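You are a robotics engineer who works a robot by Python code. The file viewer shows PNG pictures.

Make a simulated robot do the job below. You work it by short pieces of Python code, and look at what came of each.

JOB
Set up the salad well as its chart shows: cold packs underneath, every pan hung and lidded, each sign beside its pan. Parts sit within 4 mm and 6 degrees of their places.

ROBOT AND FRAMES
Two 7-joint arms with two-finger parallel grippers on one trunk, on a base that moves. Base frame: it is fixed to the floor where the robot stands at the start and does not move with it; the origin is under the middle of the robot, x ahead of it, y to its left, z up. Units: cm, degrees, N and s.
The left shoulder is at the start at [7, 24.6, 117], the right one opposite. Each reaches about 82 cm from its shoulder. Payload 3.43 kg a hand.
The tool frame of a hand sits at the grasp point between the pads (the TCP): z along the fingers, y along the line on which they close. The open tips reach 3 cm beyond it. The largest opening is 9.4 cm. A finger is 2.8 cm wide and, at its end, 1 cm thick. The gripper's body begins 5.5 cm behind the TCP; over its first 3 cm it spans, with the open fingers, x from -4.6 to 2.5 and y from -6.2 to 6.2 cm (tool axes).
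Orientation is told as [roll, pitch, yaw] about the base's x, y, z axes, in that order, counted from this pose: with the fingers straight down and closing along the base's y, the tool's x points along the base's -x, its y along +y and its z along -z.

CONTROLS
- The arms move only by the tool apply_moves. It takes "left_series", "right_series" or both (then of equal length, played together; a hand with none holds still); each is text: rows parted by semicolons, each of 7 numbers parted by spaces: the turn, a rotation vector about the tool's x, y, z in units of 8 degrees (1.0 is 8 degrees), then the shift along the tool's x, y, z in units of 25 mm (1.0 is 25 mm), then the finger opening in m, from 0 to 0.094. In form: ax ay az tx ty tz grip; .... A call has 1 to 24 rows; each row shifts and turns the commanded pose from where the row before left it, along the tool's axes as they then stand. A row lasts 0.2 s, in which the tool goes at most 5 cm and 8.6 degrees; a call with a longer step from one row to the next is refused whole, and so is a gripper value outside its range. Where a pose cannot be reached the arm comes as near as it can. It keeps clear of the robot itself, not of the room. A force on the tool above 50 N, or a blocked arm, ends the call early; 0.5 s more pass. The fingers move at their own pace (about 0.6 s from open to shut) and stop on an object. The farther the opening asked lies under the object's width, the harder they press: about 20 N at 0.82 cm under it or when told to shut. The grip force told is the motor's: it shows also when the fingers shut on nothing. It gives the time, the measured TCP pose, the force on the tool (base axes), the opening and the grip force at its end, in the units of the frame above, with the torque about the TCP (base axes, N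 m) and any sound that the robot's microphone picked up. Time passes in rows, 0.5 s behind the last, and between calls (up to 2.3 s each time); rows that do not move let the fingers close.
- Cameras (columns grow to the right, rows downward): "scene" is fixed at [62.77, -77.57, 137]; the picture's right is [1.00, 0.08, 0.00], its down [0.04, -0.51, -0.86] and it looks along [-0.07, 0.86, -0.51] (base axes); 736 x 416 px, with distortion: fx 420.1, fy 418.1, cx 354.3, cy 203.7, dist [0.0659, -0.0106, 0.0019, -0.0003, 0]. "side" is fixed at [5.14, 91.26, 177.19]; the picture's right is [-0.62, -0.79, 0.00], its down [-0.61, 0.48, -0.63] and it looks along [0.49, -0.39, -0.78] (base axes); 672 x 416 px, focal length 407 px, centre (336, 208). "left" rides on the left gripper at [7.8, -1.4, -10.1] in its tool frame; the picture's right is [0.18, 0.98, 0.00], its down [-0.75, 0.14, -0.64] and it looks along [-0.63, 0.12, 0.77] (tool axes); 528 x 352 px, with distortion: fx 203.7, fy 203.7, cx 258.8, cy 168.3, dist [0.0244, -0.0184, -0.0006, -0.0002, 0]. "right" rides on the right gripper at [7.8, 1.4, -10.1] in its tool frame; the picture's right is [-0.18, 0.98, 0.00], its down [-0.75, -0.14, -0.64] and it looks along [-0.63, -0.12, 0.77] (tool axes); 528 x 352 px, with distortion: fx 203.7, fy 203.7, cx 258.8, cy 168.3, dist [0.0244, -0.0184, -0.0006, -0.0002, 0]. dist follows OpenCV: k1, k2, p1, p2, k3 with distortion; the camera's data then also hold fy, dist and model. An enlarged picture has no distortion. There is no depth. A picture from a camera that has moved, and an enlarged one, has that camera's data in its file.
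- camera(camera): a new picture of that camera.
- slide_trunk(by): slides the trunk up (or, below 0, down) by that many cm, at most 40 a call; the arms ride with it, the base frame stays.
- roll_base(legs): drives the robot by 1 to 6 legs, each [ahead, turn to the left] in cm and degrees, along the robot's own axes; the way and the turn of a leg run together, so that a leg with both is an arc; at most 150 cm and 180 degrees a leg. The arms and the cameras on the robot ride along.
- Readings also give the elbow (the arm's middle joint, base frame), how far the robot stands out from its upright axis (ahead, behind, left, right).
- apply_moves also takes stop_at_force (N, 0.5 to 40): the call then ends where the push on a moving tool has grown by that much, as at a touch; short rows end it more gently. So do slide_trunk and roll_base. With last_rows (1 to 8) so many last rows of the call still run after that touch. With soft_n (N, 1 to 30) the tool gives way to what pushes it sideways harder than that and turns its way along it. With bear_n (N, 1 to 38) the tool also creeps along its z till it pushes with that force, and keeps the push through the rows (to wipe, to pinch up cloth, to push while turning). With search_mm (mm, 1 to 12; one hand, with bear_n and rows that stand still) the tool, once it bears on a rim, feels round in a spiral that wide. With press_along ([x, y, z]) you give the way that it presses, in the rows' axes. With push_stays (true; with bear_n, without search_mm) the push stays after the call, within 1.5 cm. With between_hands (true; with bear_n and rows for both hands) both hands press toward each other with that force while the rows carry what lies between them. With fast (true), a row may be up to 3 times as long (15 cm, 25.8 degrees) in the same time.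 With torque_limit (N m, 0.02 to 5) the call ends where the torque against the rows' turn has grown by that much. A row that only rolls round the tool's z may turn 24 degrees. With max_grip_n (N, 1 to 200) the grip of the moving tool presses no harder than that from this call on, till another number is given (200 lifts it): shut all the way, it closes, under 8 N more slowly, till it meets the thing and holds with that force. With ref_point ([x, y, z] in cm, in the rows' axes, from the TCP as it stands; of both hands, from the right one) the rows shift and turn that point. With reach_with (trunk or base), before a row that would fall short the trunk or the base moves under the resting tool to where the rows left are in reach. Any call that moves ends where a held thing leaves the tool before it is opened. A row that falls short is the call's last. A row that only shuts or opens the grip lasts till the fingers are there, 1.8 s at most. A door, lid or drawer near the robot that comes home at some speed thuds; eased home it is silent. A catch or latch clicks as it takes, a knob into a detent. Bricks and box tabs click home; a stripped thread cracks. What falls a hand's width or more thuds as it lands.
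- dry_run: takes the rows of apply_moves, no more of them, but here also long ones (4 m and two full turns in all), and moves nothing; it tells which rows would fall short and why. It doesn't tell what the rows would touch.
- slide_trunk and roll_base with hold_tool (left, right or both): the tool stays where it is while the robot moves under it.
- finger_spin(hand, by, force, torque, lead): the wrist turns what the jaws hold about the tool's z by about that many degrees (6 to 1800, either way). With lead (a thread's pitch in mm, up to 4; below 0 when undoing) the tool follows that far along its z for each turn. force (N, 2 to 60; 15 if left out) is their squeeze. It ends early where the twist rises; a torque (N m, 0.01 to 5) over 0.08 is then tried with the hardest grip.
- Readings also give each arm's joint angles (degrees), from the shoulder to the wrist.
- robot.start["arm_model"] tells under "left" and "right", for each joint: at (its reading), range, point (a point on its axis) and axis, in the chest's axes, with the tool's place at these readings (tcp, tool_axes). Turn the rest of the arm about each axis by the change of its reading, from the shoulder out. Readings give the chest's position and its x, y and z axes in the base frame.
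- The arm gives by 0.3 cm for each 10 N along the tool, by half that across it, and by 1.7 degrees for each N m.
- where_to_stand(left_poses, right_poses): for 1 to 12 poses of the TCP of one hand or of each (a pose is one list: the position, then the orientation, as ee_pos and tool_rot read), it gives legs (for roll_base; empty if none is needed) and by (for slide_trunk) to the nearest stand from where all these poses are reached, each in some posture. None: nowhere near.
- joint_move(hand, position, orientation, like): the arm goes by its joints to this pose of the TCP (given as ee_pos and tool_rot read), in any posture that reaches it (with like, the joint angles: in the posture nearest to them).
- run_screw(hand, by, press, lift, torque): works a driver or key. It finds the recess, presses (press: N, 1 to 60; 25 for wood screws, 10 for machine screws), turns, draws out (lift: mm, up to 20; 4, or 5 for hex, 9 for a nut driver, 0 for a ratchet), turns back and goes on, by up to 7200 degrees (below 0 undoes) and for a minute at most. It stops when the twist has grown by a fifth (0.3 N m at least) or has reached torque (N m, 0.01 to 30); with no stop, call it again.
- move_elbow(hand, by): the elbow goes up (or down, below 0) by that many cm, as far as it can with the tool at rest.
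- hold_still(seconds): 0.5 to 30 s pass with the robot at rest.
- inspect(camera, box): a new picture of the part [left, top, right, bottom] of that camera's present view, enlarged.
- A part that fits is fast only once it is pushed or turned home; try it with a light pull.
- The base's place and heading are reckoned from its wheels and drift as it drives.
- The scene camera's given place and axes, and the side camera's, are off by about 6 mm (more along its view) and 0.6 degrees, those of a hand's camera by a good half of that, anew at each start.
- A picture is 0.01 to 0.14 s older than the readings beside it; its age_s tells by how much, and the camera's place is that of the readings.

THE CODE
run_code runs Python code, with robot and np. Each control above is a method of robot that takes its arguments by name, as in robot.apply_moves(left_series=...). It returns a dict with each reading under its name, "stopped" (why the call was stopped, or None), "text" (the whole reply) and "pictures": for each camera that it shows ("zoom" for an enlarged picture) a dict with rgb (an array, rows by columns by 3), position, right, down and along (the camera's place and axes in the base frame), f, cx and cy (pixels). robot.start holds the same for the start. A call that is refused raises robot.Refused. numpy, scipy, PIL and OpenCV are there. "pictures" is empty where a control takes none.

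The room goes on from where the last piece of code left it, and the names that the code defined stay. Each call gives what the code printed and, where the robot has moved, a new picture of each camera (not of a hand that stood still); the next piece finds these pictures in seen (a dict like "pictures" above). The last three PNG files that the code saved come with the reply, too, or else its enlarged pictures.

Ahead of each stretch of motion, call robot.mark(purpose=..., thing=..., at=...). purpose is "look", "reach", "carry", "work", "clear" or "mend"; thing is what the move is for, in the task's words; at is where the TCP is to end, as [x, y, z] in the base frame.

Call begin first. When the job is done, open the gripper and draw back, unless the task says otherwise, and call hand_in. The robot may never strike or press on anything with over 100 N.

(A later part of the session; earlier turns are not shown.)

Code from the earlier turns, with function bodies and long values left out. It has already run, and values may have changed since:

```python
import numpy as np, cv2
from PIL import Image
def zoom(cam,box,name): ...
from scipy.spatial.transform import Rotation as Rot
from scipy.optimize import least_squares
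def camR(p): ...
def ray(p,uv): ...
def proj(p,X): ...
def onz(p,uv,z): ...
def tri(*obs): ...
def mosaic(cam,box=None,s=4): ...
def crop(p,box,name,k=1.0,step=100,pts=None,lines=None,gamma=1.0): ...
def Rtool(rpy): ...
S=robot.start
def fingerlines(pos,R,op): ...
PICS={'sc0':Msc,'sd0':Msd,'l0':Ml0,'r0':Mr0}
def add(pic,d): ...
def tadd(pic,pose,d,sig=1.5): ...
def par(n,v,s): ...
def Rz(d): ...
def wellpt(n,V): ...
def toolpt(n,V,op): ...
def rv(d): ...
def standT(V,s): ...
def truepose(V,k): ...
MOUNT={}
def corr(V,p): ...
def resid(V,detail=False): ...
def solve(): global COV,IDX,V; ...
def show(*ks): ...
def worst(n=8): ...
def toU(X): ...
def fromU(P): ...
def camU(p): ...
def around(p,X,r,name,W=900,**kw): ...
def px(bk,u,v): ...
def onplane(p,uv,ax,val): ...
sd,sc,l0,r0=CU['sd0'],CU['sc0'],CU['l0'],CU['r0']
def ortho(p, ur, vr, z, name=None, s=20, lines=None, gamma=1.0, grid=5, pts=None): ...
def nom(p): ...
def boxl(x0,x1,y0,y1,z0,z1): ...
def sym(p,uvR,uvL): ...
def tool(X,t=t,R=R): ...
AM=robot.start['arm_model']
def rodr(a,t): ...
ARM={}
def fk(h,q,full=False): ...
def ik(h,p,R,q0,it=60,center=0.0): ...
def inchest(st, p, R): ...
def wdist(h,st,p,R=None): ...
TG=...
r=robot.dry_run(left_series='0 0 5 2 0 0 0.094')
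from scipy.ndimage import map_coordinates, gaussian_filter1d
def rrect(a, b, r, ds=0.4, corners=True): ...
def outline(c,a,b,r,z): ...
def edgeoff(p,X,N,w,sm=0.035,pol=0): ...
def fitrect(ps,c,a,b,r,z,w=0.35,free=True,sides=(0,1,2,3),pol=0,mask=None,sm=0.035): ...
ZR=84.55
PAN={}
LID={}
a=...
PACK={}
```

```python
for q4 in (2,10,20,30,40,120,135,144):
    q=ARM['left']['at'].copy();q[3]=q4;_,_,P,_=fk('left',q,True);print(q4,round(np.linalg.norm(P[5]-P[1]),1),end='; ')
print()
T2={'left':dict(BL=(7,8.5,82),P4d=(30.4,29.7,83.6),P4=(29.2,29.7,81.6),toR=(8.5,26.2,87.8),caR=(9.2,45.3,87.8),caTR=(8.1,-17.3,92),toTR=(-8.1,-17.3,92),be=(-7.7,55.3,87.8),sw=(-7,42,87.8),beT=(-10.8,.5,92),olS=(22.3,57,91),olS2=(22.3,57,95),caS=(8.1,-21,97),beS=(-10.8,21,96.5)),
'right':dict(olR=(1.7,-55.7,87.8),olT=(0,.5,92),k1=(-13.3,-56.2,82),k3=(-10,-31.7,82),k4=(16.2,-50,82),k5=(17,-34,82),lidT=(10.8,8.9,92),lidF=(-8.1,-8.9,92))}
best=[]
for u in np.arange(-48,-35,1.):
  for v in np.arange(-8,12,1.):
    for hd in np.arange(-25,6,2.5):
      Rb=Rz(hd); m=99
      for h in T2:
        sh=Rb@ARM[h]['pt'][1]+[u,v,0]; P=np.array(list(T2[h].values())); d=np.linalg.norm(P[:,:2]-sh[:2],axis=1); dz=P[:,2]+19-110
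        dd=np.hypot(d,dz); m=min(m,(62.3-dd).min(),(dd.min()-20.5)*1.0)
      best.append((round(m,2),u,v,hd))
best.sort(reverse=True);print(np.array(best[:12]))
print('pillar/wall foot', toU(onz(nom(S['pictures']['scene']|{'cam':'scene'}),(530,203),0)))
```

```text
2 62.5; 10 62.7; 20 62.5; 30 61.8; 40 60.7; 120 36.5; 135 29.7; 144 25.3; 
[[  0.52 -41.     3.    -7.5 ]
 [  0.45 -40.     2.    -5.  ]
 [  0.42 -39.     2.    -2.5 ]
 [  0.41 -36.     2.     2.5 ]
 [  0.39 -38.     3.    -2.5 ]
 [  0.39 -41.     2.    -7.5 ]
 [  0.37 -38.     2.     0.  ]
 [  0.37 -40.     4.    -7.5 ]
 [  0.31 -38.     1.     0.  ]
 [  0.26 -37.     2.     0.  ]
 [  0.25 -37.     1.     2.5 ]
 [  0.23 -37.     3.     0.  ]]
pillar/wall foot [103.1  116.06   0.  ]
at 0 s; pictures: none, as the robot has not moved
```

```python
from scipy.spatial.transform import Slerp
W0=V['well'].copy()
# G maps the robot's reported frame to the well frame: X_U = Rz(G[2]) X + G[:2] (+ G[3] in z)
G=np.array([*toU([0,0,0])[:2],-W0[2],0.])
def b2u(p,R=None):
    q=Rz(G[2])@np.array(p,float)+[G[0],G[1],G[3]]; return q if R is None else (q,Rz(G[2])@R)
def u2b(p,R=None):
    q=Rz(G[2]).T@(np.array(p,float)-[G[0],G[1],G[3]]); return q if R is None else (q,Rz(G[2]).T@R)
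def rpy(R): return Rot.from_matrix(R@np.diag([-1.,1,-1])).as_euler('xyz',degrees=True)
def Y(yaw,lean_u=0,lean_v=0):  # lean: the wrist goes toward +u / +v by that many degrees
    return rv([-lean_v,lean_u,0])@Rtool([0,0,yaw])
EST={h:[np.array(S[h+'_ee_pos']),Rtool(S[h+'_tool_rot'])] for h in ('left','right')}; GRIP={'left':9.4,'right':9.4}; LAST=dict(S)
def reading(r,h): return np.array(r[h+'_ee_pos']),Rtool(r[h+'_tool_rot'])
def reset_est(r):
    for h in EST:
        if h+'_ee_pos' in r: EST[h]=list(reading(r,h))
    LAST.update(r)
def state(r=None):
    r=r or LAST
    for h in ('left','right'):
        if h+'_ee_pos' not in r: continue
        p,R=b2u(*reading(r,h)); print(' ',h,'U',p,rpy(R).round(1),'F',np.array(r[h+'_force'])@Rz(G[2]).T,'T',np.array(r[h+'_ft_torque'])@Rz(G[2]).T,'op',r[h+'_opening'],r[h+'_finger_force'],'q',r[h+'_joint angles'])
    b=LAST['robot x, y, heading']; print('  base U',b2u([b[0],b[1],0])[:2],round(b[2]+G[2],1),'chest z',LAST['chest position'][2])
# ---- clearance model
def surf(x,y,z,d=0.5):
    g=[np.linspace(a,b,max(2,int(np.ceil((b-a)/d))+1)) for a,b in (x,y,z)]; P=np.stack(np.meshgrid(*g,indexing='ij'),-1).reshape(-1,3)
    m=np.zeros(len(P),bool)
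    for i,(a,b) in enumerate((x,y,z)): m|=np.isclose(P[:,i],a)|np.isclose(P[:,i],b)
    return P[m]
def cyl(r,z0,z1): 
    return np.array([[r*np.cos(t),r*np.sin(t),z] for t in np.linspace(0,2*np.pi,32,endpoint=False) for z in np.arange(z0,z1+.01,1)])
BODY={h:dict(rail=surf((-2.5,2.5),(-4.9,4.9),(-10.5,-5.5)),box=surf((-4.7,-2.5),(-2.7,2.7),(-10,-6.1)),ring=cyl(3.8,-14.5,-10.5),wrist=cyl(5.8,-24,-15),cam=np.vstack([surf((6.4,9.8),(s-1.5,s+1.5),(-13,-9.7)),surf((3.5,6.5),(s-1,s+.7),(-13,-11.3))])) for h,s in (('left',-1.4),('right',1.4))}
FING=np.vstack([surf((-1.4,1.4),(0,1),(0.3,3),0.35),surf((-1.5,1.5),(0,1.55),(-5.5,0.3))])
ENV={}
def ebox(n,u,v,z,yaw=0,R=None): ENV[n]=(np.array([np.mean(u),np.mean(v),np.mean(z)]),np.array([np.ptp(u),np.ptp(v),np.ptp(z)])/2,Rz(yaw) if R is None else R)
def cbox(n,c,a,b,z,off=(0,0)):
    o=np.array(c[:2])+Rz(c[2])[:2,:2]@np.array(off,float); ebox(n,(o[0]-a,o[0]+a),(o[1]-b,o[1]+b),z,c[2])
ebox('table',(-28.1,34),(-64,68),(74,78.04)); ebox('floor',(-16,16),(-17,17),(77,78.55))
for s,n in ((1,'B'),(-1,'F')):
    ebox('wall'+n,(s*16.35,s*18.5),(-23,23),(78,88.96)); ebox('ledge'+n,(s*15.25,s*16.35),(-18,18),(78,88.4))
for s,n in ((1,'L'),(-1,'R')):
    ebox('deck'+n,(-18.5,18.5),(s*17.85,s*23),(78,88.96)); ebox('ledge'+n,(-16.35,16.35),(s*16.55,s*17.85),(78,88.4))
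SOCK=dict(sweet=(10.8,20.9),olive=(0,20.9),beet=(-10.8,20.9),carrot=(8.1,-20.9),tomato=(-8.1,-20.9))
for n,c in SOCK.items(): cbox('sock_'+n,(*c,0),.8,1.4,(88.9,90.65))
ebox('rack',(20,24),(26,60),(78,83.5)); SIGNV=dict(beet=29,sweet=36,carrot=43,tomato=50,olive=57)
for n,v in SIGNV.items(): ebox('sign_'+n,(21.6 if n=='olive' else 21.9,22.55),(v-3,v+3),(86.5,89.85)); cbox('rsock_'+n,(22,v,0),.8,1.4,(83.5,85.3))
ebox('chart',(26.9-.35,26.9+.35),(-21,21),(107-15,107+15),R=rv([0,14.8,0]))
for s in (1,-1): ebox('post%d'%s,(26.5,27.8),(s*16-.6,s*16+.6),(78,107))
PW=dict(carrot=8.1,tomato=8.1,sweet=5.4,beet=5.4,olive=5.4)
def setpan(n,c,zr):
    cbox('pan_'+n,c,PW[n],8.8,(zr-.25,zr)); cbox('panb_'+n,c,PW[n]-1.4,7.4,(zr-6.5,zr-.25))
    for s in (1,-1): cbox('tab%d_'%s+n,c,2.2,.15,(zr,zr+2.7),(0,s*8.37))
for n,c in PAN.items(): setpan(n,c,ZR)
PACK=dict(P1=np.array([-24.62,-6.5,2.4]),P2=np.array([-24.68,9.2,5.85]),P3=np.array([-23.38,24.7,-2.55]),P4=np.array([27.0,29.7,0.8]))
for n,c in PACK.items(): cbox(n,c,2.75,6.38,(78,80.6))
BAR=np.array([-24.16,-37.4,0.46]); cbox('bar',BAR,1.1,16.2,(78,79.68))
for n,c in LID.items(): cbox('lid_'+n,c,7.35 if n in('k4','k5') else 4.65,7.8,(78,78.3)); cbox('knob_'+n,c,1.05,1.05,(78,81.12))
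def sdist(P,b):
    q=np.abs((P-b[0])@b[2])-b[1]; return np.linalg.norm(np.maximum(q,0),axis=1)+np.minimum(q.max(1),0)
def clearance(h,poses,held=None,skip=(),lim=1.5):
    out={}
    for i,(p,R,g) in enumerate(poses):
        parts=dict(BODY[h]); parts['fing']=np.vstack([FING+[0,g/2,0],FING*[1,-1,1]-[0,g/2,0]])
        if held is not None: parts['held']=held
        for k,P in parts.items():
            Q=P@R.T+p; c=Q.mean(0); rad=np.linalg.norm(Q-c,axis=1).max()
            for n,b in ENV.items():
                if n in skip or sdist(c[None],b)[0]>rad+lim: continue
                d=sdist(Q,b).min()
                if d<lim and d<out.get((k,n),(9,))[0]: out[(k,n)]=(round(float(d),2),i)
    return sorted(out.items(),key=lambda t:t[1][0])
# ---- paths: waypoints (pos, R, grip cm, blend radius) in the well frame
def plan(h,wps,vmax=4.0,acc=1.3,wmax=8.0,start=None,vend=None):
    p0,R0=b2u(*EST[h]) if start is None else start[:2]; g0=GRIP[h] if start is None else start[2]
    P=[p0];Rs=[R0];Gs=[g0];Bl=[0]
    for w in wps:
        w=list(w)+[None]*(4-len(w)); P.append(np.array(w[0],float)); Rs.append(Rs[-1] if w[1] is None else w[1]); Gs.append(Gs[-1] if w[2] is None else w[2]); Bl.append(4.0 if w[3] is None else w[3])
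    n=len(P)-1; L=[max(np.linalg.norm(P[i+1]-P[i]),np.degrees(Rot.from_matrix(Rs[i].T@Rs[i+1]).magnitude())*0.15,1e-4) for i in range(n)]
    cum=np.r_[0,np.cumsum(L)]; sl=Slerp(cum,Rot.from_matrix(Rs)); Pa=np.array(P)
    lin=lambda s:np.array([np.interp(s,cum,Pa[:,k]) for k in range(3)])
    ss=np.linspace(0,cum[-1],400); X=[];Q=[]
    for s in ss:
        x=lin(s);q=sl(s)
        for i in range(1,n):
            b=min(Bl[i],L[i-1]*(0.5 if i>1 else 0.95),L[i]*(0.5 if i<n-1 else 0.95))
            if b>0 and abs(s-cum[i])<b:
                t=(s-cum[i]+b)/(2*b); x=(1-t)**2*lin(cum[i]-b)+2*t*(1-t)*P[i]+t*t*lin(cum[i]+b)
                r0=sl(cum[i]); q=r0*Rot.from_rotvec((1-t)**2*(r0.inv()*sl(cum[i]-b)).as_rotvec()+t*t*(r0.inv()*sl(cum[i]+b)).as_rotvec())
        X.append(x);Q.append(q)
    X=np.array(X);Q=Rot.concatenate(Q)
    dl=np.linalg.norm(np.diff(X,axis=0),axis=1); da=np.degrees((Q[:-1].inv()*Q[1:]).magnitude())
    ds=np.maximum(np.maximum(dl,da*vmax/wmax),1e-6); s=np.r_[0,np.cumsum(ds)]; sm=(s[1:]+s[:-1])/2
    v=np.minimum(vmax,np.minimum(np.sqrt(2*acc*sm),np.sqrt(2*(vend or acc*0.7)*(s[-1]-sm)))); t=np.r_[0,np.cumsum(ds/v)]
    N=max(1,int(np.ceil(t[-1]))); si=np.interp(np.linspace(0,t[-1],N+1),t,ss); sl2=Slerp(ss,Q)
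    return [(np.array([np.interp(x,ss,X[:,k]) for k in range(3)]),sl2(min(x,ss[-1])).as_matrix(),float(np.interp(x,cum,Gs))) for x in si]
def rows(poses):
    out=[]
    for (p,R,g),(p2,R2,g2) in zip(poses[:-1],poses[1:]):
        a=np.degrees(Rot.from_matrix(R.T@R2).as_rotvec())/8; t=R.T@(p2-p)/2.5
        out.append(' '.join('%.4f'%x for x in (*a,*t))+' %.4f'%(min(9.4,max(0,g2))/100))
    return '; '.join(out)
def dense(poses,k=2):
    out=[poses[0]]
    for (p,R,g),(p2,R2,g2) in zip(poses[:-1],poses[1:]):
        r=Rot.from_matrix(R.T@R2).as_rotvec()
        for j in range(1,k+1): out.append((p+(p2-p)*j/k,R@Rot.from_rotvec(r*j/k).as_matrix(),g+(g2-g)*j/k))
    return out
def check(h,poses,held=None,skip=(),dry=True,lim=1.2):
    print(h,len(poses)-1,'rows; clearance:',[(a+'/'+b,d,i/2) for (a,b),(d,i) in clearance(h,dense(poses),held,skip,lim)][:8])
    if dry: print('  dry:',robot.dry_run(**{h+'_series':rows(poses[:25])})['text'][:600])
def mark(purpose,thing,pU): robot.mark(purpose=purpose,thing=thing,at=[round(float(x),1) for x in u2b(pU)])
def run(paths,quiet=False,**kw):
    n=max(len(p) for p in paths.values()); paths={h:p+[p[-1]]*(n-len(p)) for h,p in paths.items()}
    r=robot.apply_moves(**{h+'_series':rows(p) for h,p in paths.items()},**kw); LAST.update(r)
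    for h,p in paths.items():
        pe,Re=u2b(*p[-1][:2]); pm,Rm=reading(r,h); e=pm-pe; er=np.degrees(Rot.from_matrix(Rm@Re.T).as_rotvec()); GRIP[h]=p[-1][2]
        if r['stopped'] or np.linalg.norm(e)>0.6: EST[h]=[pm,Rm]
        else: EST[h]=[pe,Re]
        if not quiet: print(h,'read-cmd',Rz(G[2])@e,Rz(G[2])@er,'stopped:',r['stopped'])
    if not quiet: state({k:v for k,v in r.items() if k.split('_')[0] in paths})
    extra=[l for l in r['text'].split('\n') if not any(l.startswith(k) for k in ('left_','right_','clock','trunk','robot x','stands','chest'))]
    if extra and not quiet: print('  |',' | '.join(extra)[:500])
    return r
p0=toU([0,0,0]); S1=np.array([-54,4.5,5.]); d=S1[:2]-p0[:2]; hd=np.degrees(np.arctan2(d[1],d[0]))
legs=[[0,round(hd+W0[2],1)],[round(float(np.linalg.norm(d)),1),0],[0,round(S1[2]-hd,1)]]; print(legs)
mark('reach','first cold pack',[-18.8,-2.3,115.5])
r=robot.roll_base(legs=legs); print(r['text']); reset_est(r); state()
```

```text
[[0, np.float64(64.0)], [29.4, 0], [0, np.float64(-51.3)]]
clock: 7.4
left_ee_pos: [51.51, 59.33, 112.44]
left_tool_rot: [0.0, -0.1, 13.0]
left_force: [-0.2, 0.6, -0.5]
left_ft_torque: [0.06, -0.01, 0.0]
left_opening: 9.4
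left_finger_force: 0.1
left_joint angles: [168.3, 22.1, 15.2, 110.9, -5.0, -77.2, 45.3]
left_elbow: [20.32, 63.67, 143.09]
right_ee_pos: [49.13, 24.67, 115.45]
right_tool_rot: [0.0, 0.0, 12.7]
right_force: [0.6, 0.2, 0.2]
right_ft_torque: [-0.04, -0.02, 0.0]
right_opening: 9.4
right_finger_force: 0.1
right_joint angles: [144.6, 39.6, 68.1, 121.7, 101.3, 101.2, -139.7]
right_elbow: [43.27, -8.53, 135.87]
trunk travel left (down, up): [-75.0, 9.0]
robot x, y, heading: [13.31, 26.52, 12.8]
stands out: [50.8, 27.2, 41.8, 48.1]
chest position: [13.12, 26.47, 117.08]
chest axes: [[0.9751, 0.2216, -0.0001], [-0.2216, 0.9751, -0.0005], [0.0, 0.0005, 1.0]]
  left U [-11.28  31.89 112.44] [-0.  -0.1  5.3] F [-0.12  0.62 -0.5 ] T [ 0.06 -0.02  0.  ] op 9.4 0.1 q [168.3, 22.1, 15.2, 110.9, -5.0, -77.2, 45.3]
  right U [-18.31  -2.14 115.45] [0. 0. 5.] F [0.62 0.12 0.2 ] T [-0.04 -0.01  0.  ] op 9.4 0.1 q [144.6, 39.6, 68.1, 121.7, 101.3, 101.2, -139.7]
  base U [-53.55   4.52] 5.1 chest z 117.08
at 7 s; pictures: scene, right, left, side
```

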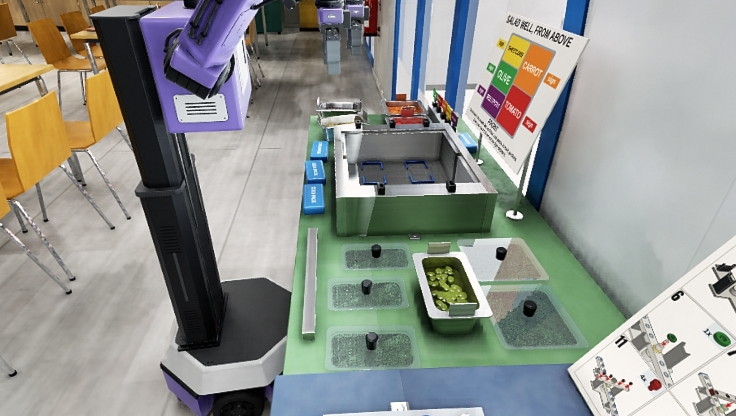

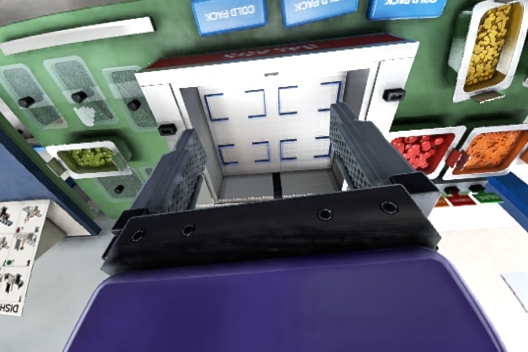

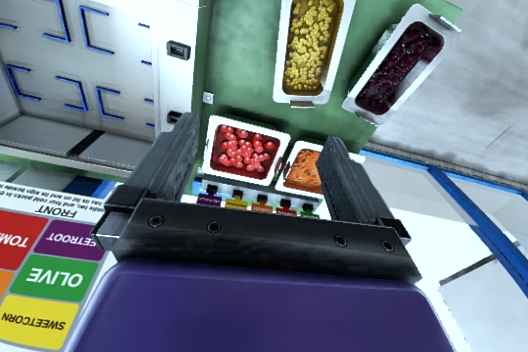

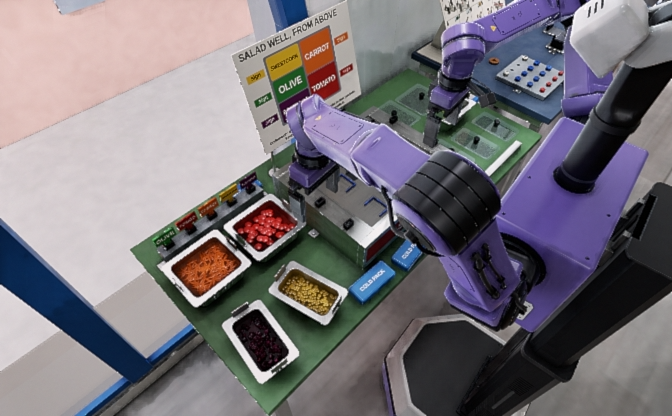

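```python
for h in ('left','right'):
    p=seen[h]; t,R=reading(LAST,h); print(h,(np.array(p['position'])-t)@R, np.degrees(Rot.from_matrix(MOUNT[h][1].T@camR(p)@R).as_rotvec()))
    p=PICS['l0' if h=='left' else 'r0']; t,R=reading(S,h); print(h,(np.array(p['position'])-t)@R)
print(V['pock'],V['wdim'],V['well'])
ZP=V['pock'][6]
def pocket_segs(n):
    cu=7*(1 if n[0]=='B' else -1); cv=8.49*(1 if n[1]=='L' else -1); a,b=3.08,6.78; o=[]
    for s in (1,-1):
        o.append(([cu-a+.4,cv+s*b,ZP],[cu+a-.4,cv+s*b,ZP]))
        for t in (1,-1): o.append(([cu+t*a,cv+s*(b-.4),ZP],[cu+t*a,cv+s*3.1,ZP]))
    return o
SEG={}
for n in ('FL','FR','BL','BR'): SEG['pock'+n]=('blue',pocket_segs(n))
def rsegs(c,a,b,z,r=1.3):
    R2=Rz(c[2]); f=lambda x,y:R2@[x,y,0]+[c[0],c[1],z]
    return [(f(a,-b+r),f(a,b-r)),(f(a-r,b),f(-a+r,b)),(f(-a,b-r),f(-a,-b+r)),(f(-a+r,-b),f(a-r,-b))]
SEG['wellout']=('edge',rsegs((0,0,0),18.49,22.95,88.95,0.4))
for n,c in PAN.items(): SEG['pan_'+n]=('edge',rsegs(c,PW[n]-.03,8.77,ZR)+rsegs(c,PW[n]-1.52,7.28,ZR,1.6))
SEG['bar']=('edge',rsegs(BAR,1.11,16.2,79.68,0.3)[::2])
def occluded(o,X,boxes):
    occ=np.zeros(len(X),bool); D=X-o; Ln=np.linalg.norm(D,axis=1)
    for c,hs,R in boxes:
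        oo=(o-c)@R; d=D@R; d=np.where(np.abs(d)<1e-9,1e-9,d); t1=(-hs-oo)/d;t2=(hs-oo)/d
        tn=np.minimum(t1,t2).max(1);tf=np.maximum(t1,t2).min(1); occ|=(tn<tf)&(tf>0)&(tn<1-0.45/Ln)
    return occ
def gripboxes(t,R,op,m=0.25):
    B=[((0,0,-9),(2.6,5.0,3.6))]+[((0,s*(op/2+.75),-1.3),(1.5,.85,4.35)) for s in (1,-1)]
    return [(t+R@np.array(c),np.array(hs)+m,R) for c,hs in B]
def match(p,segs,boxes,w,ds=0.5):
    if 'f32' not in p: p['f32']=[p['rgb'][...,k].astype(np.float32) for k in range(3)]
    H,Wd=p['rgb'].shape[:2]; out=[]
    for name,(kind,ss) in segs.items():
        X=[];T=[]
        for a,b in ss:
            a,b=np.array(a,float),np.array(b,float);L=np.linalg.norm(b-a);n=max(2,int(L/ds)); X+=list(np.linspace(a,b,n));T+=[(b-a)/L]*n
        X=np.array(X);T=np.array(T); dep=(X-p['position'])@p['along']; k=dep>3; X,T,dep=X[k],T[k],dep[k]
        if not len(X): continue
        uv=proj(p,X); k=(uv[:,0]>15)&(uv[:,0]<Wd-15)&(uv[:,1]>15)&(uv[:,1]<H-15)&~occluded(p['position'],X,boxes); X,T,uv,dep=X[k],T[k],uv[k],dep[k]
        if not len(X): continue
        t=proj(p,X+0.01*T)-uv; t/=np.linalg.norm(t,axis=1)[:,None]; n=np.c_[-t[:,1],t[:,0]]; sc_=p['f']/dep
        s=np.linspace(-1.6,1.6,161)[None,:]*(w*sc_)[:,None]; acc=0
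        for dt in (-2,-1,0,1,2):
            Q=uv[:,None,:]+n[:,None,:]*s[...,None]+dt*t[:,None,:]; acc=acc+np.stack([map_coordinates(c,[Q[...,1],Q[...,0]],order=1) for c in p['f32']],-1)/5
        for i in range(len(X)):
            if acc[i].sum(1).min()<1: continue
            st=s[i,1]-s[i,0]
            if kind=='blue': m=gaussian_filter1d(np.maximum(0,acc[i,:,2]-acc[i,:,0]-25),max(1,0.09*sc_[i])/st); thr=25
            else: m=np.linalg.norm(gaussian_filter1d(acc[i],1.2/st,axis=0,order=1),axis=1)/st; thr=6
            mw=m*np.exp(-0.5*(s[i]/(w*sc_[i]))**2); j=30+mw[30:131].argmax()
            while 0<j<160 and m[j+1]>m[j]: j+=1
            while 0<j<160 and m[j-1]>m[j]: j-=1
            if m[j]>thr and 25<j<135: out.append((X[i],n[i],uv[i]+n[i]*s[i,j],name))
    return out
def pert(p,e):
    q=dict(p); q['position']=p['position']+e[:3]; q['right'],q['down'],q['along']=camR(p)@rv(e[3:]).T; return q
def mres(p,M):
    X=np.array([m[0] for m in M]);n=np.array([m[1] for m in M]);z=np.array([m[2] for m in M])
    dep=(X-p['position'])@p['along']; return ((proj(p,X)-z)*n).sum(1)*dep/p['f']   # cm
def locate(p,boxes,ws=(0.9,0.5,0.25,0.18),sig=(.7,.7,.3,.25,.25,.8),segs=None):
    e=np.zeros(6)
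    for w in ws:
        M=match(pert(p,e),segs or SEG,boxes,w)
        def f(x):
            r=mres(pert(p,x),M)/max(0.04,w/6); return np.r_[np.sign(r)*np.sqrt(np.log1p(r*r))*0.7,x/np.array(sig)]
        e=least_squares(f,e).x
    r=mres(pert(p,e),M); print(' locate: n',len(M),'inl %.2f'%np.mean(np.abs(r)<0.06),'shift',e)
    return pert(p,e),[m for m,x in zip(M,r) if abs(x)<0.1]
HE={h:V['cam_'+h].copy() for h in ('left','right')}
def handcam(p,h,t,R,he=None):
    e=HE[h] if he is None else he; m,Rm=MOUNT[h]; q=dict(p); q['position']=t+R@(m+e[:3]); q['right'],q['down'],q['along']=Rm@rv(e[3:]).T@R.T; return q
def drawM(p,M,name,k=0.8,segs=None):
    im=p['rgb'].copy()
    for m in M: cv2.circle(im,tuple(np.round(proj(p,m[0])[0]).astype(int).tolist()),2,(255,0,0),-1)
    Image.fromarray(cv2.resize(im,None,fx=k,fy=k,interpolation=cv2.INTER_AREA)).save(name)
def snap(h,s=2.5,box=(0,0,528,250)):
    p=mosaic(h,list(box),s); p['hand']=h; p['read']=reading(LAST,h); p['cmd']=[x.copy() for x in EST[h]]; p['op']=LAST[h+'_opening']; p['stand']=STAND
    return handcam(p,h,*b2u(*p['read']))
STAND=1; SHOTS=[]
for h,nm in (('left','a.png'),('right','b.png')):
    p=snap(h); q,M=locate(p,list(ENV.values())+gripboxes(*b2u(*p['read']),p['op'])); p['M']=M; SHOTS.append(p); drawM(q,M,nm)
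```

```text
left [  7.68  -1.32 -10.18] [-0.13  0.08 -0.08]
left [  7.7   -1.58 -10.2 ]
right [  8.01   1.26 -10.11] [-0.08 -0.06 -0.02]
right [  7.91   1.25 -10.05]
[-0.01  0.02  6.99  8.48  3.23  6.93 79.3 ] [18.49 22.95 10.92] [66.98 29.25  7.74 88.96]
 locate: n 695 inl 0.93 shift [-0.2   0.83  0.17  0.07  0.11  0.07]
 locate: n 934 inl 0.89 shift [-0.35  0.63  0.12  0.02  0.09  0.11]
at 7 s; pictures: a.png, b.png
```

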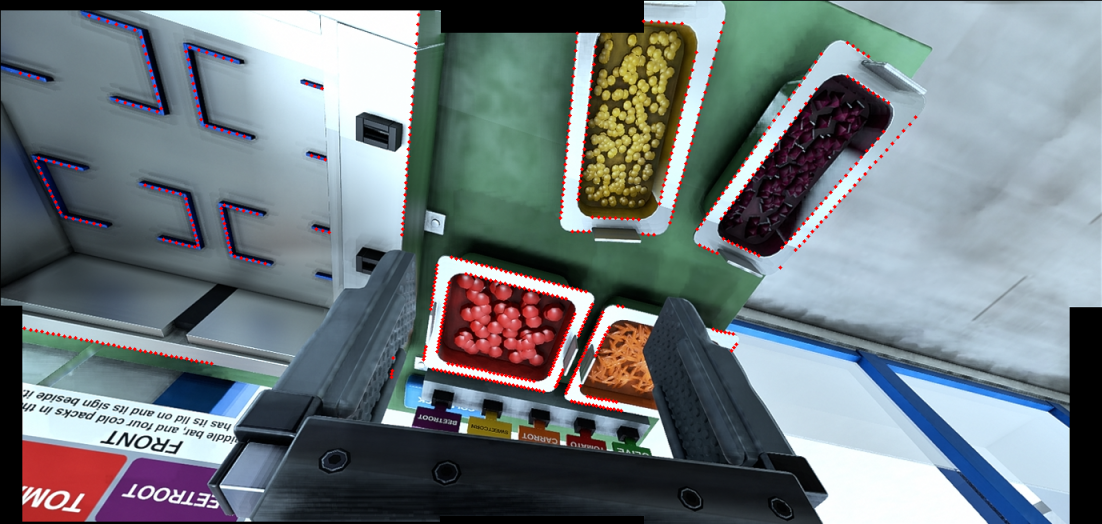

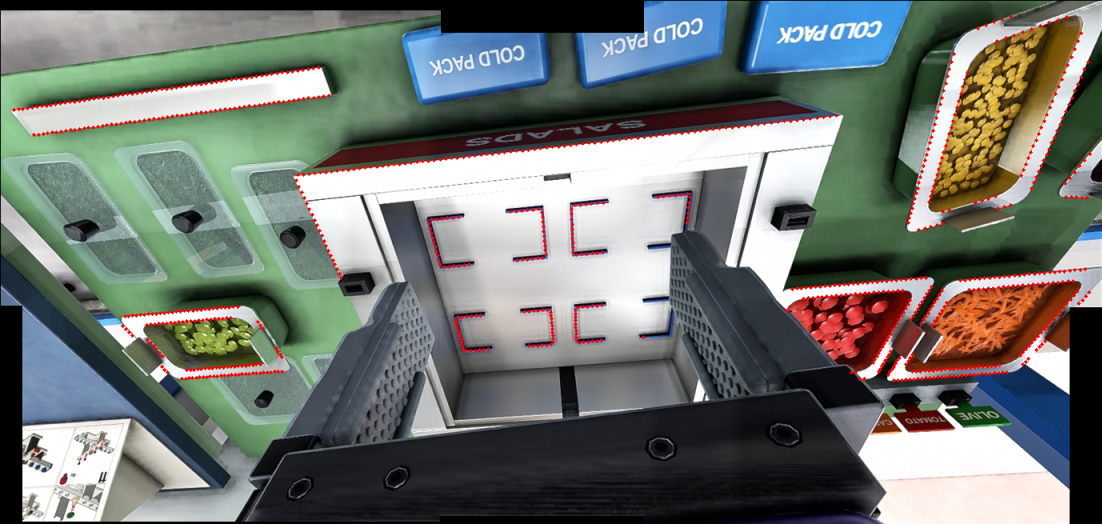

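```python
def compress(q,M):
    J=np.stack([(mres(pert(q,np.eye(6)[i]*1e-3),M)-mres(q,M))/1e-3 for i in range(6)],1)
    H=J.T@J/(0.03**2*8)+np.eye(6)*1e-2; C=np.linalg.inv(H)+np.diag([.025,.025,.03,.03,.03,.03])**2
    return dict(pos=q['position'].copy(),Rc=camR(q),Wt=np.linalg.inv(np.linalg.cholesky(C)))
GS={0:np.array([*toU([0,0,0])[:2],-W0[2],0.]),1:G.copy()}; GP={0:(GS[0].copy(),np.array([.12,.12,.11,.2]))}; GC={0:np.zeros(2),1:np.array(LAST['robot x, y, heading'][:2])}
GP[1]=(G.copy(),np.array([2,2,2,.3]))
HE0={h:(V['cam_'+h].copy(),np.linalg.inv(np.linalg.cholesky(COV[IDX['cam_'+h],IDX['cam_'+h]]*1.5))) for h in HE}
NODES=[]
def addnode(h,q,M,read,camp,stand,cmd=None):
    n=compress(q,M); Rt=(MOUNT[h][1].T@camR(camp)).T; U_,_,Vt=np.linalg.svd(Rt); Rt=U_@Vt
    n.update(h=h,read=read,cread=(np.array(camp['position'])-Rt@MOUNT[h][0],Rt),stand=stand,cmd=cmd); NODES.append(n); return n
for h,k in (('left','l0'),('right','r0')):
    p=camU(k); q,M=locate(p,list(ENV.values())+gripboxes(*[toU(reading(S,h)[0]),Rz(-W0[2])@reading(S,h)[1]],9.4),ws=(.25,.18)); addnode(h,q,M,reading(S,h),PICS[k],0)
for p in SHOTS:
    h=p['hand']; q,M=locate(p,list(ENV.values())+gripboxes(*b2u(*p['read']),p['op'])); addnode(h,q,M,p['read'],seen[h],1)
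WC=0.5
def nodepose(n):
    t=(1-WC)*n['read'][0]+WC*n['cread'][0]; R=n['read'][1]@Rot.from_rotvec(WC*Rot.from_matrix(n['read'][1].T@n['cread'][1]).as_rotvec()).as_matrix(); return t,R
def tcpfromcam(h,pos,Rc,he=None):
    e=HE[h] if he is None else he; m,Rm=MOUNT[h]; R=((Rm@rv(e[3:]).T).T@Rc).T; U_,_,Vt=np.linalg.svd(R); R=U_@Vt; return pos-R@(m+e[:3]),R
def graph(verbose=True):
    global G
    st=sorted(GS); x0=np.concatenate([HE['left'],HE['right']]+[GS[s] for s in st]+[np.zeros(6)]*len(NODES)); o=12+4*len(st)
    def f(x):
        he={'left':x[:6],'right':x[6:12]}; gs={s:x[12+4*i:16+4*i] for i,s in enumerate(st)}
        r=[HE0[h][1]@(he[h]-HE0[h][0]) for h in he]+[(gs[s]-GP[s][0])/GP[s][1] for s in st]+[[(gs[s][3]-gs[0][3])/0.02] for s in st]
        for i,n in enumerate(NODES):
            e=x[o+6*i:o+6*i+6]; g=gs[n['stand']]; t,R=n['np']; t=Rz(g[2])@t+[g[0],g[1],g[3]]+e[:3]; R=rv(e[3:])@Rz(g[2])@R
            c=handcam({},n['h'],t,R,he[n['h']]); D=camR(c).T@n['Rc']
            r+=[n['Wt']@np.r_[c['position']-n['pos'],np.degrees([D[2,1]-D[1,2],D[0,2]-D[2,0],D[1,0]-D[0,1]])/2],e/np.array([.07,.07,.07,.08,.08,.08])]
        return np.concatenate(r)
    for n in NODES: n['np']=nodepose(n)
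    r=least_squares(f,x0,max_nfev=6); x=r.x; HE['left'],HE['right']=x[:6].copy(),x[6:12].copy()
    for i,s in enumerate(st): GS[s]=x[12+4*i:16+4*i].copy()
    G=GS[STAND].copy(); sg=np.sqrt(np.diag(np.linalg.inv(r.jac.T@r.jac)))
    if verbose: print(' graph cost %.1f nodes %d'%(r.cost,len(NODES)),'G',G,'HE',HE['left'],HE['right'],'sd',sg[:3],sg[6:9],'last noise',x[-6:])
graph(); state()
def packR(c,s=-1,**k): return Y(c[2]+90*s,**k)
c=PACK['P1']; R1=packR(c)
pa=plan('right',[([c[0],c[1],93.5],R1,7.2)],vend=1.0); check('right',pa)
pb=plan('right',[([c[0],c[1],81.6],R1,6.9)],start=pa[-1]); check('right',pb,dry=False)
print(robot.dry_run(right_series=rows(pa+pb[1:]))['text'])
```

```text
locate: n 950 inl 0.84 shift [ 0.02 -0.05  0.1   0.05  0.05  0.05]
 locate: n 293 inl 0.93 shift [ 0.01  0.21 -0.11 -0.02 -0.01 -0.05]
 locate: n 695 inl 0.93 shift [-0.2   0.83  0.17  0.07  0.11  0.07]
 locate: n 934 inl 0.89 shift [-0.35  0.63  0.12  0.02  0.09  0.11]
 graph cost 5.0 nodes 4 G [-70.53 -19.29  -7.64   0.05] HE [ 0.46 -0.4  -0.17 -0.07 -0.17 -0.17] [-0.1  -0.24 -0.07  0.26 -0.24  0.24] sd [0.05 0.02 0.11] [0.05 0.02 0.11] last noise [-0.02 -0.03  0.05  0.04  0.02  0.02]
  left U [-11.59  32.67 112.49] [ 0.  -0.1  5.4] F [-0.12  0.62 -0.5 ] T [ 0.06 -0.02  0.  ] op 9.4 0.1 q [168.3, 22.1, 15.2, 110.9, -5.0, -77.2, 45.3]
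  right U [-18.56  -1.36 115.5 ] [0.  0.  5.1] F [0.62 0.12 0.2 ] T [-0.04 -0.01  0.  ] op 9.4 0.1 q [144.6, 39.6, 68.1, 121.7, 101.3, 101.2, -139.7]
  base U [-53.82   5.23] 5.2 chest z 117.08
right 15 rows; clearance: []
  dry: right hand would fall short: row 11, 12, 13 (row 11: joint 4 at its end (1 is at the shoulder); short by 1.1 cm and 4.0 degrees; the last pose is in reach with the trunk moved by 5.0 cm; with reach_with the robot looks for a place from which the rows are in reach)
right 7 rows; clearance: [('fing/table', 0.56, 7.0), ('fing/P1', 0.7, 7.0), ('fing/wallF', 0.98, 3.0), ('rail/wallF', 1.12, 7.0)]
right hand would fall short: row 11, 12, 13 (row 11: joint 4 at its end (1 is at the shoulder); short by 1.1 cm and 4.0 degrees; another posture of the arm reaches the last pose; with reach_with the robot looks for a place from which the rows are in reach)
at 7 s; pictures: scene, side
```

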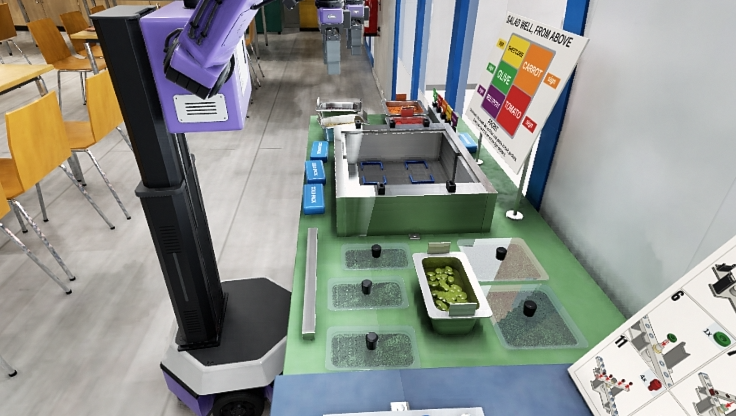

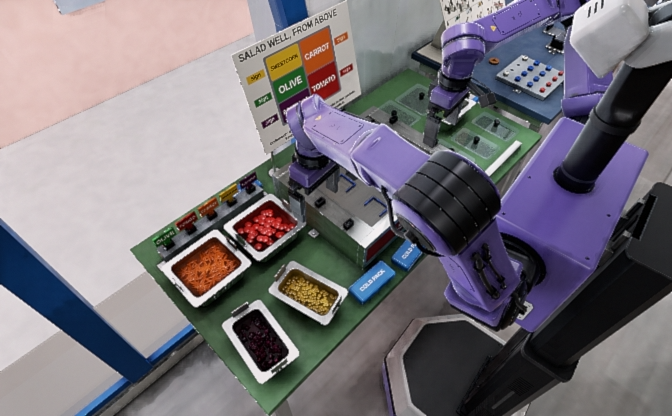

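```python
def wrange(h,poses):
    c=np.array(LAST['chest position']); A_=np.array(LAST['chest axes']).T; sh=b2u(c+A_@ARM[h]['pt'][1])
    d=[np.linalg.norm(p-19*R[:,2]-sh) for p,R,g in poses]; return round(min(d),1),round(max(d),1)
def check(h,poses,held=None,skip=(),dry=True,lim=1.2):
    print(h,len(poses)-1,'rows; wrist',wrange(h,poses),'clearance:',[(a+'/'+b,d,i/2) for (a,b),(d,i) in clearance(h,dense(poses),held,skip,lim)][:8])
    if dry:
        t=robot.dry_run(**{h+'_series':rows(poses[:25])})['text']; print('  dry:',t[:500]); return t.startswith('every row')
mark('reach','first cold pack',[c[0],c[1],81.6])
r=robot.slide_trunk(by=8); reset_est(r); state()
pa=plan('right',[([-21,-3.5,101],Y(-60),7.6,8),([c[0],c[1],92],R1,7.0)],vend=1.0)
if check('right',pa): r=run({'right':pa})
```

```text
left U [-11.5   32.8  120.56] [ 0.  -0.1  5.4] F [1.12 0.05 1.  ] T [ 0.02 -0.01  0.  ] op 9.4 0.0 q [168.4, 22.0, 15.2, 110.8, -4.8, -77.3, 45.2]
  right U [-18.69  -1.54 123.4 ] [0.  0.  5.1] F [ 0.28 -0.14  0.5 ] T [ 0.   -0.04 -0.03] op 9.4 0.1 q [144.6, 39.6, 68.1, 121.7, 101.3, 101.2, -139.7]
  base U [-53.81   5.23] 5.2 chest z 124.96
right 15 rows; wrist (np.float64(27.3), np.float64(35.7)) clearance: []
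  dry: every row is in reach
right read-cmd [0.1  0.17 0.08] [-0.1  -0.1   0.06] stopped: None
  right U [-24.52  -6.33  92.08] [  0.1  -0.1 -87.5] F [ 0.54 -0.48  0.1 ] T [-0.01  0.03  0.04] op 7.1 0.0 q [110.3, 38.3, 40.7, 139.6, 54.0, 64.2, -4.4]
  base U [-53.81   5.23] 5.2 chest z 124.97
  | right joints allow a turn about the tool's z of: [270.0, -250.0]
at 12 s; pictures: scene, right, left, side
```

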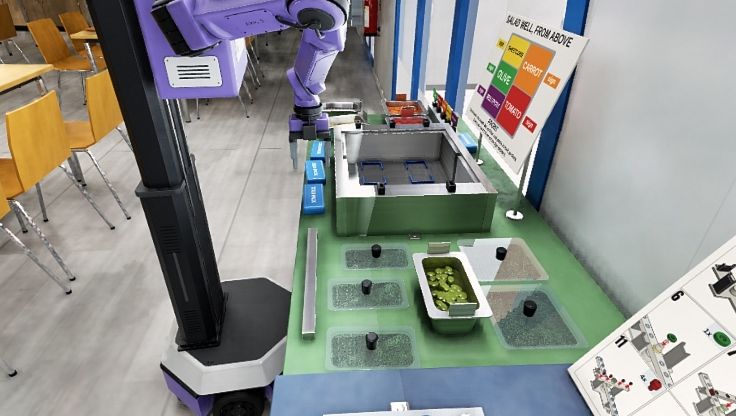

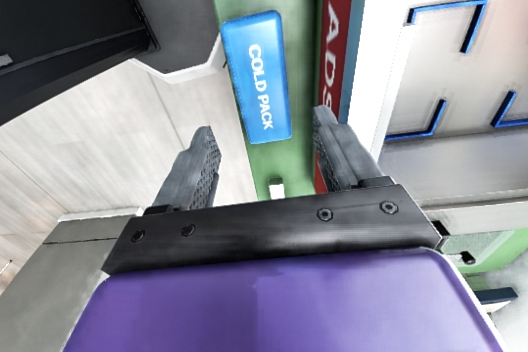

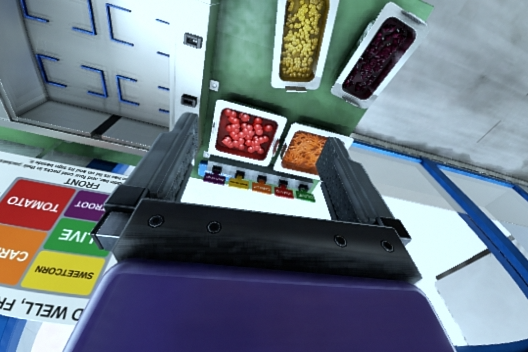

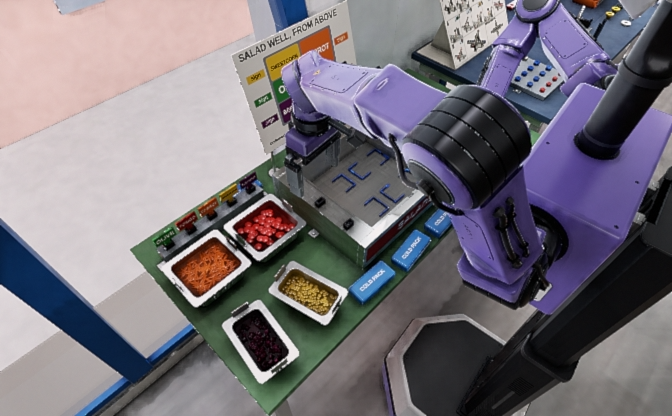

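```python
def look(h,heldboxes=(),name=None,ws=(0.4,0.25,0.18),s=2.5,segs=None,use=True,k=0.6):
    camp=robot.camera(camera=h)['pictures'][h]
    p=snap(h,s); t,R=b2u(*p['read'])
    q,M=locate(p,list(ENV.values())+gripboxes(t,R,p['op'])+list(heldboxes),ws=ws,sig=(.2,.2,.2,.15,.15,.15),segs=segs)
    if use and len(M)>40: n=addnode(h,q,M,p['read'],camp,STAND,p['cmd']); graph()
    tc,Rc=tcpfromcam(h,q['position'],camR(q)); 
    print(' TCP by camera',tc,rpy(Rc).round(2),'| read',b2u(p['read'][0]),'| camread',b2u(NODES[-1]['cread'][0]),'| cmd',b2u(p['cmd'][0]),rpy(b2u(*p['cmd'])[1]).round(2))
    if name: drawM(q,M,name,k)
    q['tcpU']=(tc,Rc); return q
q=look('right',name='a.png')
fitrect([q],PACK['P1'],2.75,6.38,0.6,80.15,pol=-1,free=False,sides=(0,2,3),w=0.3)
```

```text
locate: n 66 inl 0.88 shift [ 0.02 -0.11 -0.18  0.06 -0.07  0.  ]
 graph cost 6.4 nodes 5 G [-70.52 -19.32  -7.62   0.03] HE [ 0.46 -0.4  -0.18 -0.07 -0.17 -0.16] [-0.11 -0.24 -0.05  0.26 -0.23  0.25] sd [0.05 0.02 0.11] [0.04 0.02 0.11] last noise [ 0.02 -0.03 -0.05  0.01  0.    0.  ]
 TCP by camera [-24.49  -6.42  91.92] [  0.16  -0.05 -87.53] | read [-24.51  -6.34  92.06] | camread [-24.57  -6.4   92.13] | cmd [-24.61  -6.52  91.99] [  0.     0.   -87.59]
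fit c [-24.45  -6.47   2.47] size 5.50 x 12.76 inl 1.00 side med [0.02, 0.02, 0.0]
at 12 s; pictures: a.png
```

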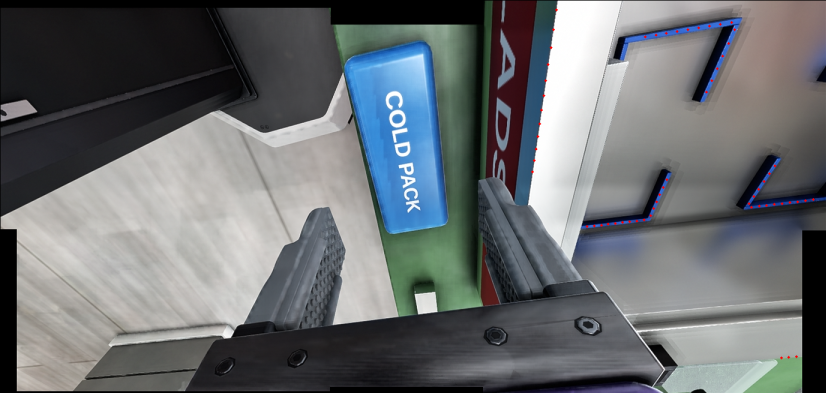

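```python
def cur(h): return (*b2u(*EST[h]),GRIP[h])
def sync(h,q=None,wc=0.5):
    # pull the tracked pose toward what the readings and the hand camera tell
    t,R=reading(LAST,h); p0,R0=EST[h]
    if q is not None:
        tc,Rc=u2b(*q['tcpU']); t=0.3*t+0.7*tc; R=R@Rot.from_rotvec(0.6*Rot.from_matrix(R.T@Rc).as_rotvec()).as_matrix(); w=0.8
    else: w=0.3
    EST[h]=[p0+w*(t-p0),R0@Rot.from_rotvec(w*Rot.from_matrix(R0.T@R).as_rotvec()).as_matrix()]
def shut(path,g=0.0): return path+[(path[-1][0],path[-1][1],g)]
def heldpts(c,a,b,z,tcp):
    P=surf((-a,a),(-b,b),z)@Rz(c[2]).T+[c[0],c[1],0]; return (P-tcp[0])@tcp[1]
sync('right',q)
c=np.array([-24.48,-6.47,2.42]); R1=packR(c)
pa=shut(plan('right',[([c[0],c[1],81.6],R1,7.0)]))
r=run({'right':pa}); 
if 5.0<r['right_opening']<5.9 and not r['stopped']:
    held=heldpts(c,2.75,6.38,(78.05,80.6),cur('right')); del ENV['P1']
    mark('carry','first cold pack',[-7,-8.48,82.1])
    pb=plan('right',[([c[0],c[1],95],None,None,3),([-7,-8.48,95],Y(-90),None,5),([-7,-8.48,84.0],None,None)])
    if check('right',pb,held): r=run({'right':pb})
```

```text
right read-cmd [0.08 0.03 0.  ] [-0.1  -0.    0.06] stopped: None
  right U [-24.4   -6.44  81.6 ] [ -0.   -0.1 -87.5] F [-0.35 -0.36  0.7 ] T [ 0.    0.02 -0.01] op 5.56 19.9 q [92.9, 31.2, 37.2, 125.8, 40.8, 57.2, 4.0]
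  base U [-53.8   5.2] 5.2 chest z 124.97
  | right joints allow a turn about the tool's z of: [260.0, -210.0]
right 14 rows; wrist (np.float64(27.1), np.float64(44.9)) clearance: [('held/table', 0.01, 0.0), ('fing/table', 0.56, 0.0), ('rail/wallF', 0.98, 1.5)]
  dry: every row is in reach
right read-cmd [-0.26  0.36  0.09] [0.1  0.   0.08] stopped: None
  right U [-7.26 -8.12 84.09] [ -0.    0.1 -89.9] F [-0.5   0.07 -1.2 ] T [ 0.02 -0.    0.  ] op 5.56 20.0 q [97.5, 32.5, 42.7, 100.2, 74.7, 54.0, -33.8]
  base U [-53.8   5.2] 5.2 chest z 124.97
  | right joints allow a turn about the tool's z of: [220.0, -140.0]
at 18 s; pictures: scene, right, side
```

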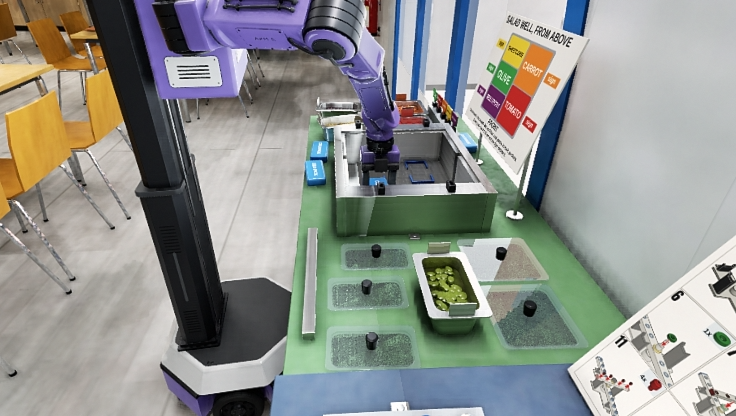

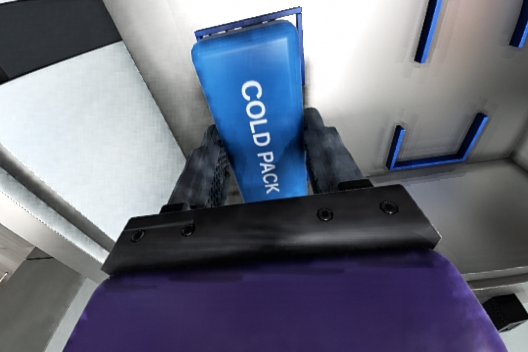

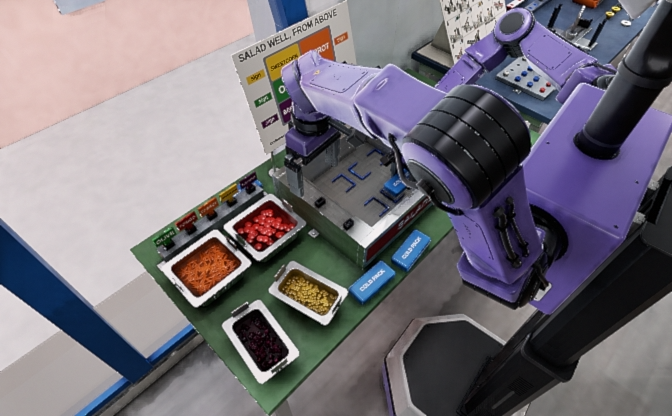

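```python
import inspect as _i
def match(p,segs,boxes,w,ds=0.4):
    if 'f32' not in p: p['f32']=[p['rgb'][...,k].astype(np.float32) for k in range(3)]
    if 'void' not in p:
        z=(p['rgb'].sum(2)==0).astype(np.uint8); n,lab=cv2.connectedComponents(z); ids=np.unique(np.r_[lab[0],lab[-1],lab[:,0],lab[:,-1]]); p['void']=cv2.dilate(np.isin(lab,ids[ids>0]).astype(np.uint8),np.ones((7,7)))
    H,Wd=p['rgb'].shape[:2]; out=[]
    for name,(kind,ss) in segs.items():
        X=[];T=[]
        for a,b in ss:
            a,b=np.array(a,float),np.array(b,float);L=np.linalg.norm(b-a);n=max(2,int(L/ds)); X+=list(np.linspace(a,b,n));T+=[(b-a)/L]*n
        X=np.array(X);T=np.array(T); dep=(X-p['position'])@p['along']; k=dep>3; X,T,dep=X[k],T[k],dep[k]
        if not len(X): continue
        uv=proj(p,X); k=(uv[:,0]>15)&(uv[:,0]<Wd-15)&(uv[:,1]>15)&(uv[:,1]<H-15)&~occluded(p['position'],X,boxes); X,T,uv,dep=X[k],T[k],uv[k],dep[k]
        if not len(X): continue
        t=proj(p,X+0.01*T)-uv; t/=np.linalg.norm(t,axis=1)[:,None]; n=np.c_[-t[:,1],t[:,0]]; sc_=p['f']/dep
        s=np.linspace(-1.6,1.6,161)[None,:]*(w*sc_)[:,None]; acc=0
        for dt in (-2,-1,0,1,2):
            Q=uv[:,None,:]+n[:,None,:]*s[...,None]+dt*t[:,None,:]; acc=acc+np.stack([map_coordinates(c,[Q[...,1],Q[...,0]],order=1,mode='nearest') for c in p['f32']],-1)/5
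        bad=map_coordinates(p['void'],[Q[...,1],Q[...,0]],order=0,cval=1).any(1)
        for i in range(len(X)):
            if bad[i]: continue
            st=s[i,1]-s[i,0]
            if kind=='blue': m=gaussian_filter1d(np.maximum(0,acc[i,:,2]-acc[i,:,0]-30)*acc[i,:,1]/100,max(1,0.09*sc_[i])/st); thr=15
            else: m=np.linalg.norm(gaussian_filter1d(acc[i],1.2/st,axis=0,order=1),axis=1)/st; thr=6
            mw=m*np.exp(-0.5*(s[i]/(w*sc_[i]))**2); j=30+mw[30:131].argmax()
            while 0<j<160 and m[j+1]>m[j]: j+=1
            while 0<j<160 and m[j-1]>m[j]: j-=1
            if m[j]>thr and 25<j<135: out.append((X[i],n[i],uv[i]+n[i]*s[i,j],name))
    return out
t,R,_=cur('right'); hb=[(t+[0,0,-2.3],np.array([3.1,6.8,1.5]),np.eye(3))]
q=look('right',hb,name='a.png',ws=(.5,.3,.2))
zt=q['tcpU'][0][2]-1.0
cp=fitrect([q],[*q['tcpU'][0][:2],0],2.75,6.38,0.6,zt-0.2,free=False,sides=(0,1,2),w=0.35,mask=lambda X:X[:,1]>t[1]+2)[0]
_=ortho(q,[-13,0],[-12,1],zt-0.2,'b.png',s=40,lines=[outline(cp,2.7,6.33,.6,0)],grid=1)
```

```text
locate: n 45 inl 1.00 shift [ 0.16 -0.23 -0.17  0.04  0.1  -0.02]
 graph cost 9.6 nodes 6 G [-70.46 -19.36  -7.6    0.02] HE [ 0.47 -0.4  -0.2  -0.07 -0.16 -0.15] [-0.1  -0.24 -0.01  0.24 -0.24  0.26] sd [0.05 0.02 0.11] [0.04 0.02 0.11] last noise [ 0.09 -0.03 -0.08  0.01 -0.    0.02]
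 TCP by camera [-7.13 -8.34 83.95] [ -0.11   0.14 -89.93] | read [-7.21 -8.13 84.08] | camread [-7.3  -8.47 84.05] | cmd [-6.95 -8.49 83.98] [  0.     0.   -89.97]
fit c [-6.97 -7.98  0.14] size 5.50 x 12.76 inl 0.83 side med [0.01, -0.0, 0.01]
at 18 s; pictures: a.png, b.png
```

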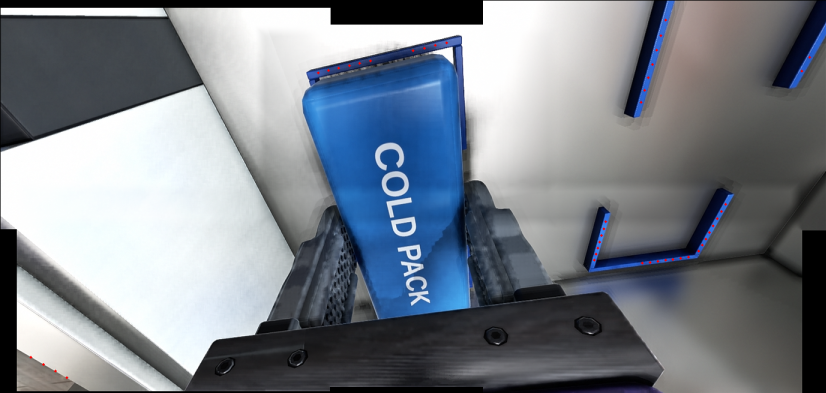

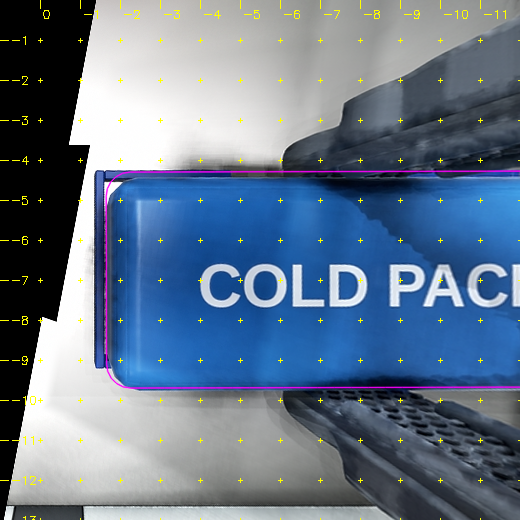

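```python
sync('right',q)
pa=plan('right',[([-7,-8.48,83.4],Y(-90),None,0.3),([-7,-8.48,81.85],None,None)],vmax=0.5,acc=0.4)
r=run({'right':pa},stop_at_force=5)
```

```text
right read-cmd [ 0.08 -0.07  0.36] [-0.   0.1  0.1] stopped: stopped in row 6 (right hand): the force on the tool changed by as much as was asked; the commanded pose now lies on the row's line, as far along as the tool got
  right U [-6.92 -8.55 82.21] [ -0.1   0.  -89.9] F [ 0.25  0.37 -1.8 ] T [0.02 0.02 0.01] op 5.56 20.3 q [94.9, 31.7, 42.6, 97.5, 74.6, 52.5, -34.1]
  base U [-53.75   5.17] 5.2 chest z 124.96
  | right joints allow a turn about the tool's z of: [220.0, -140.0] | stopped in row 6 (right hand): the force on the tool changed by as much as was asked; the commanded pose now lies on the row's line, as far along as the tool got
at 20 s; pictures: scene, right, side
```

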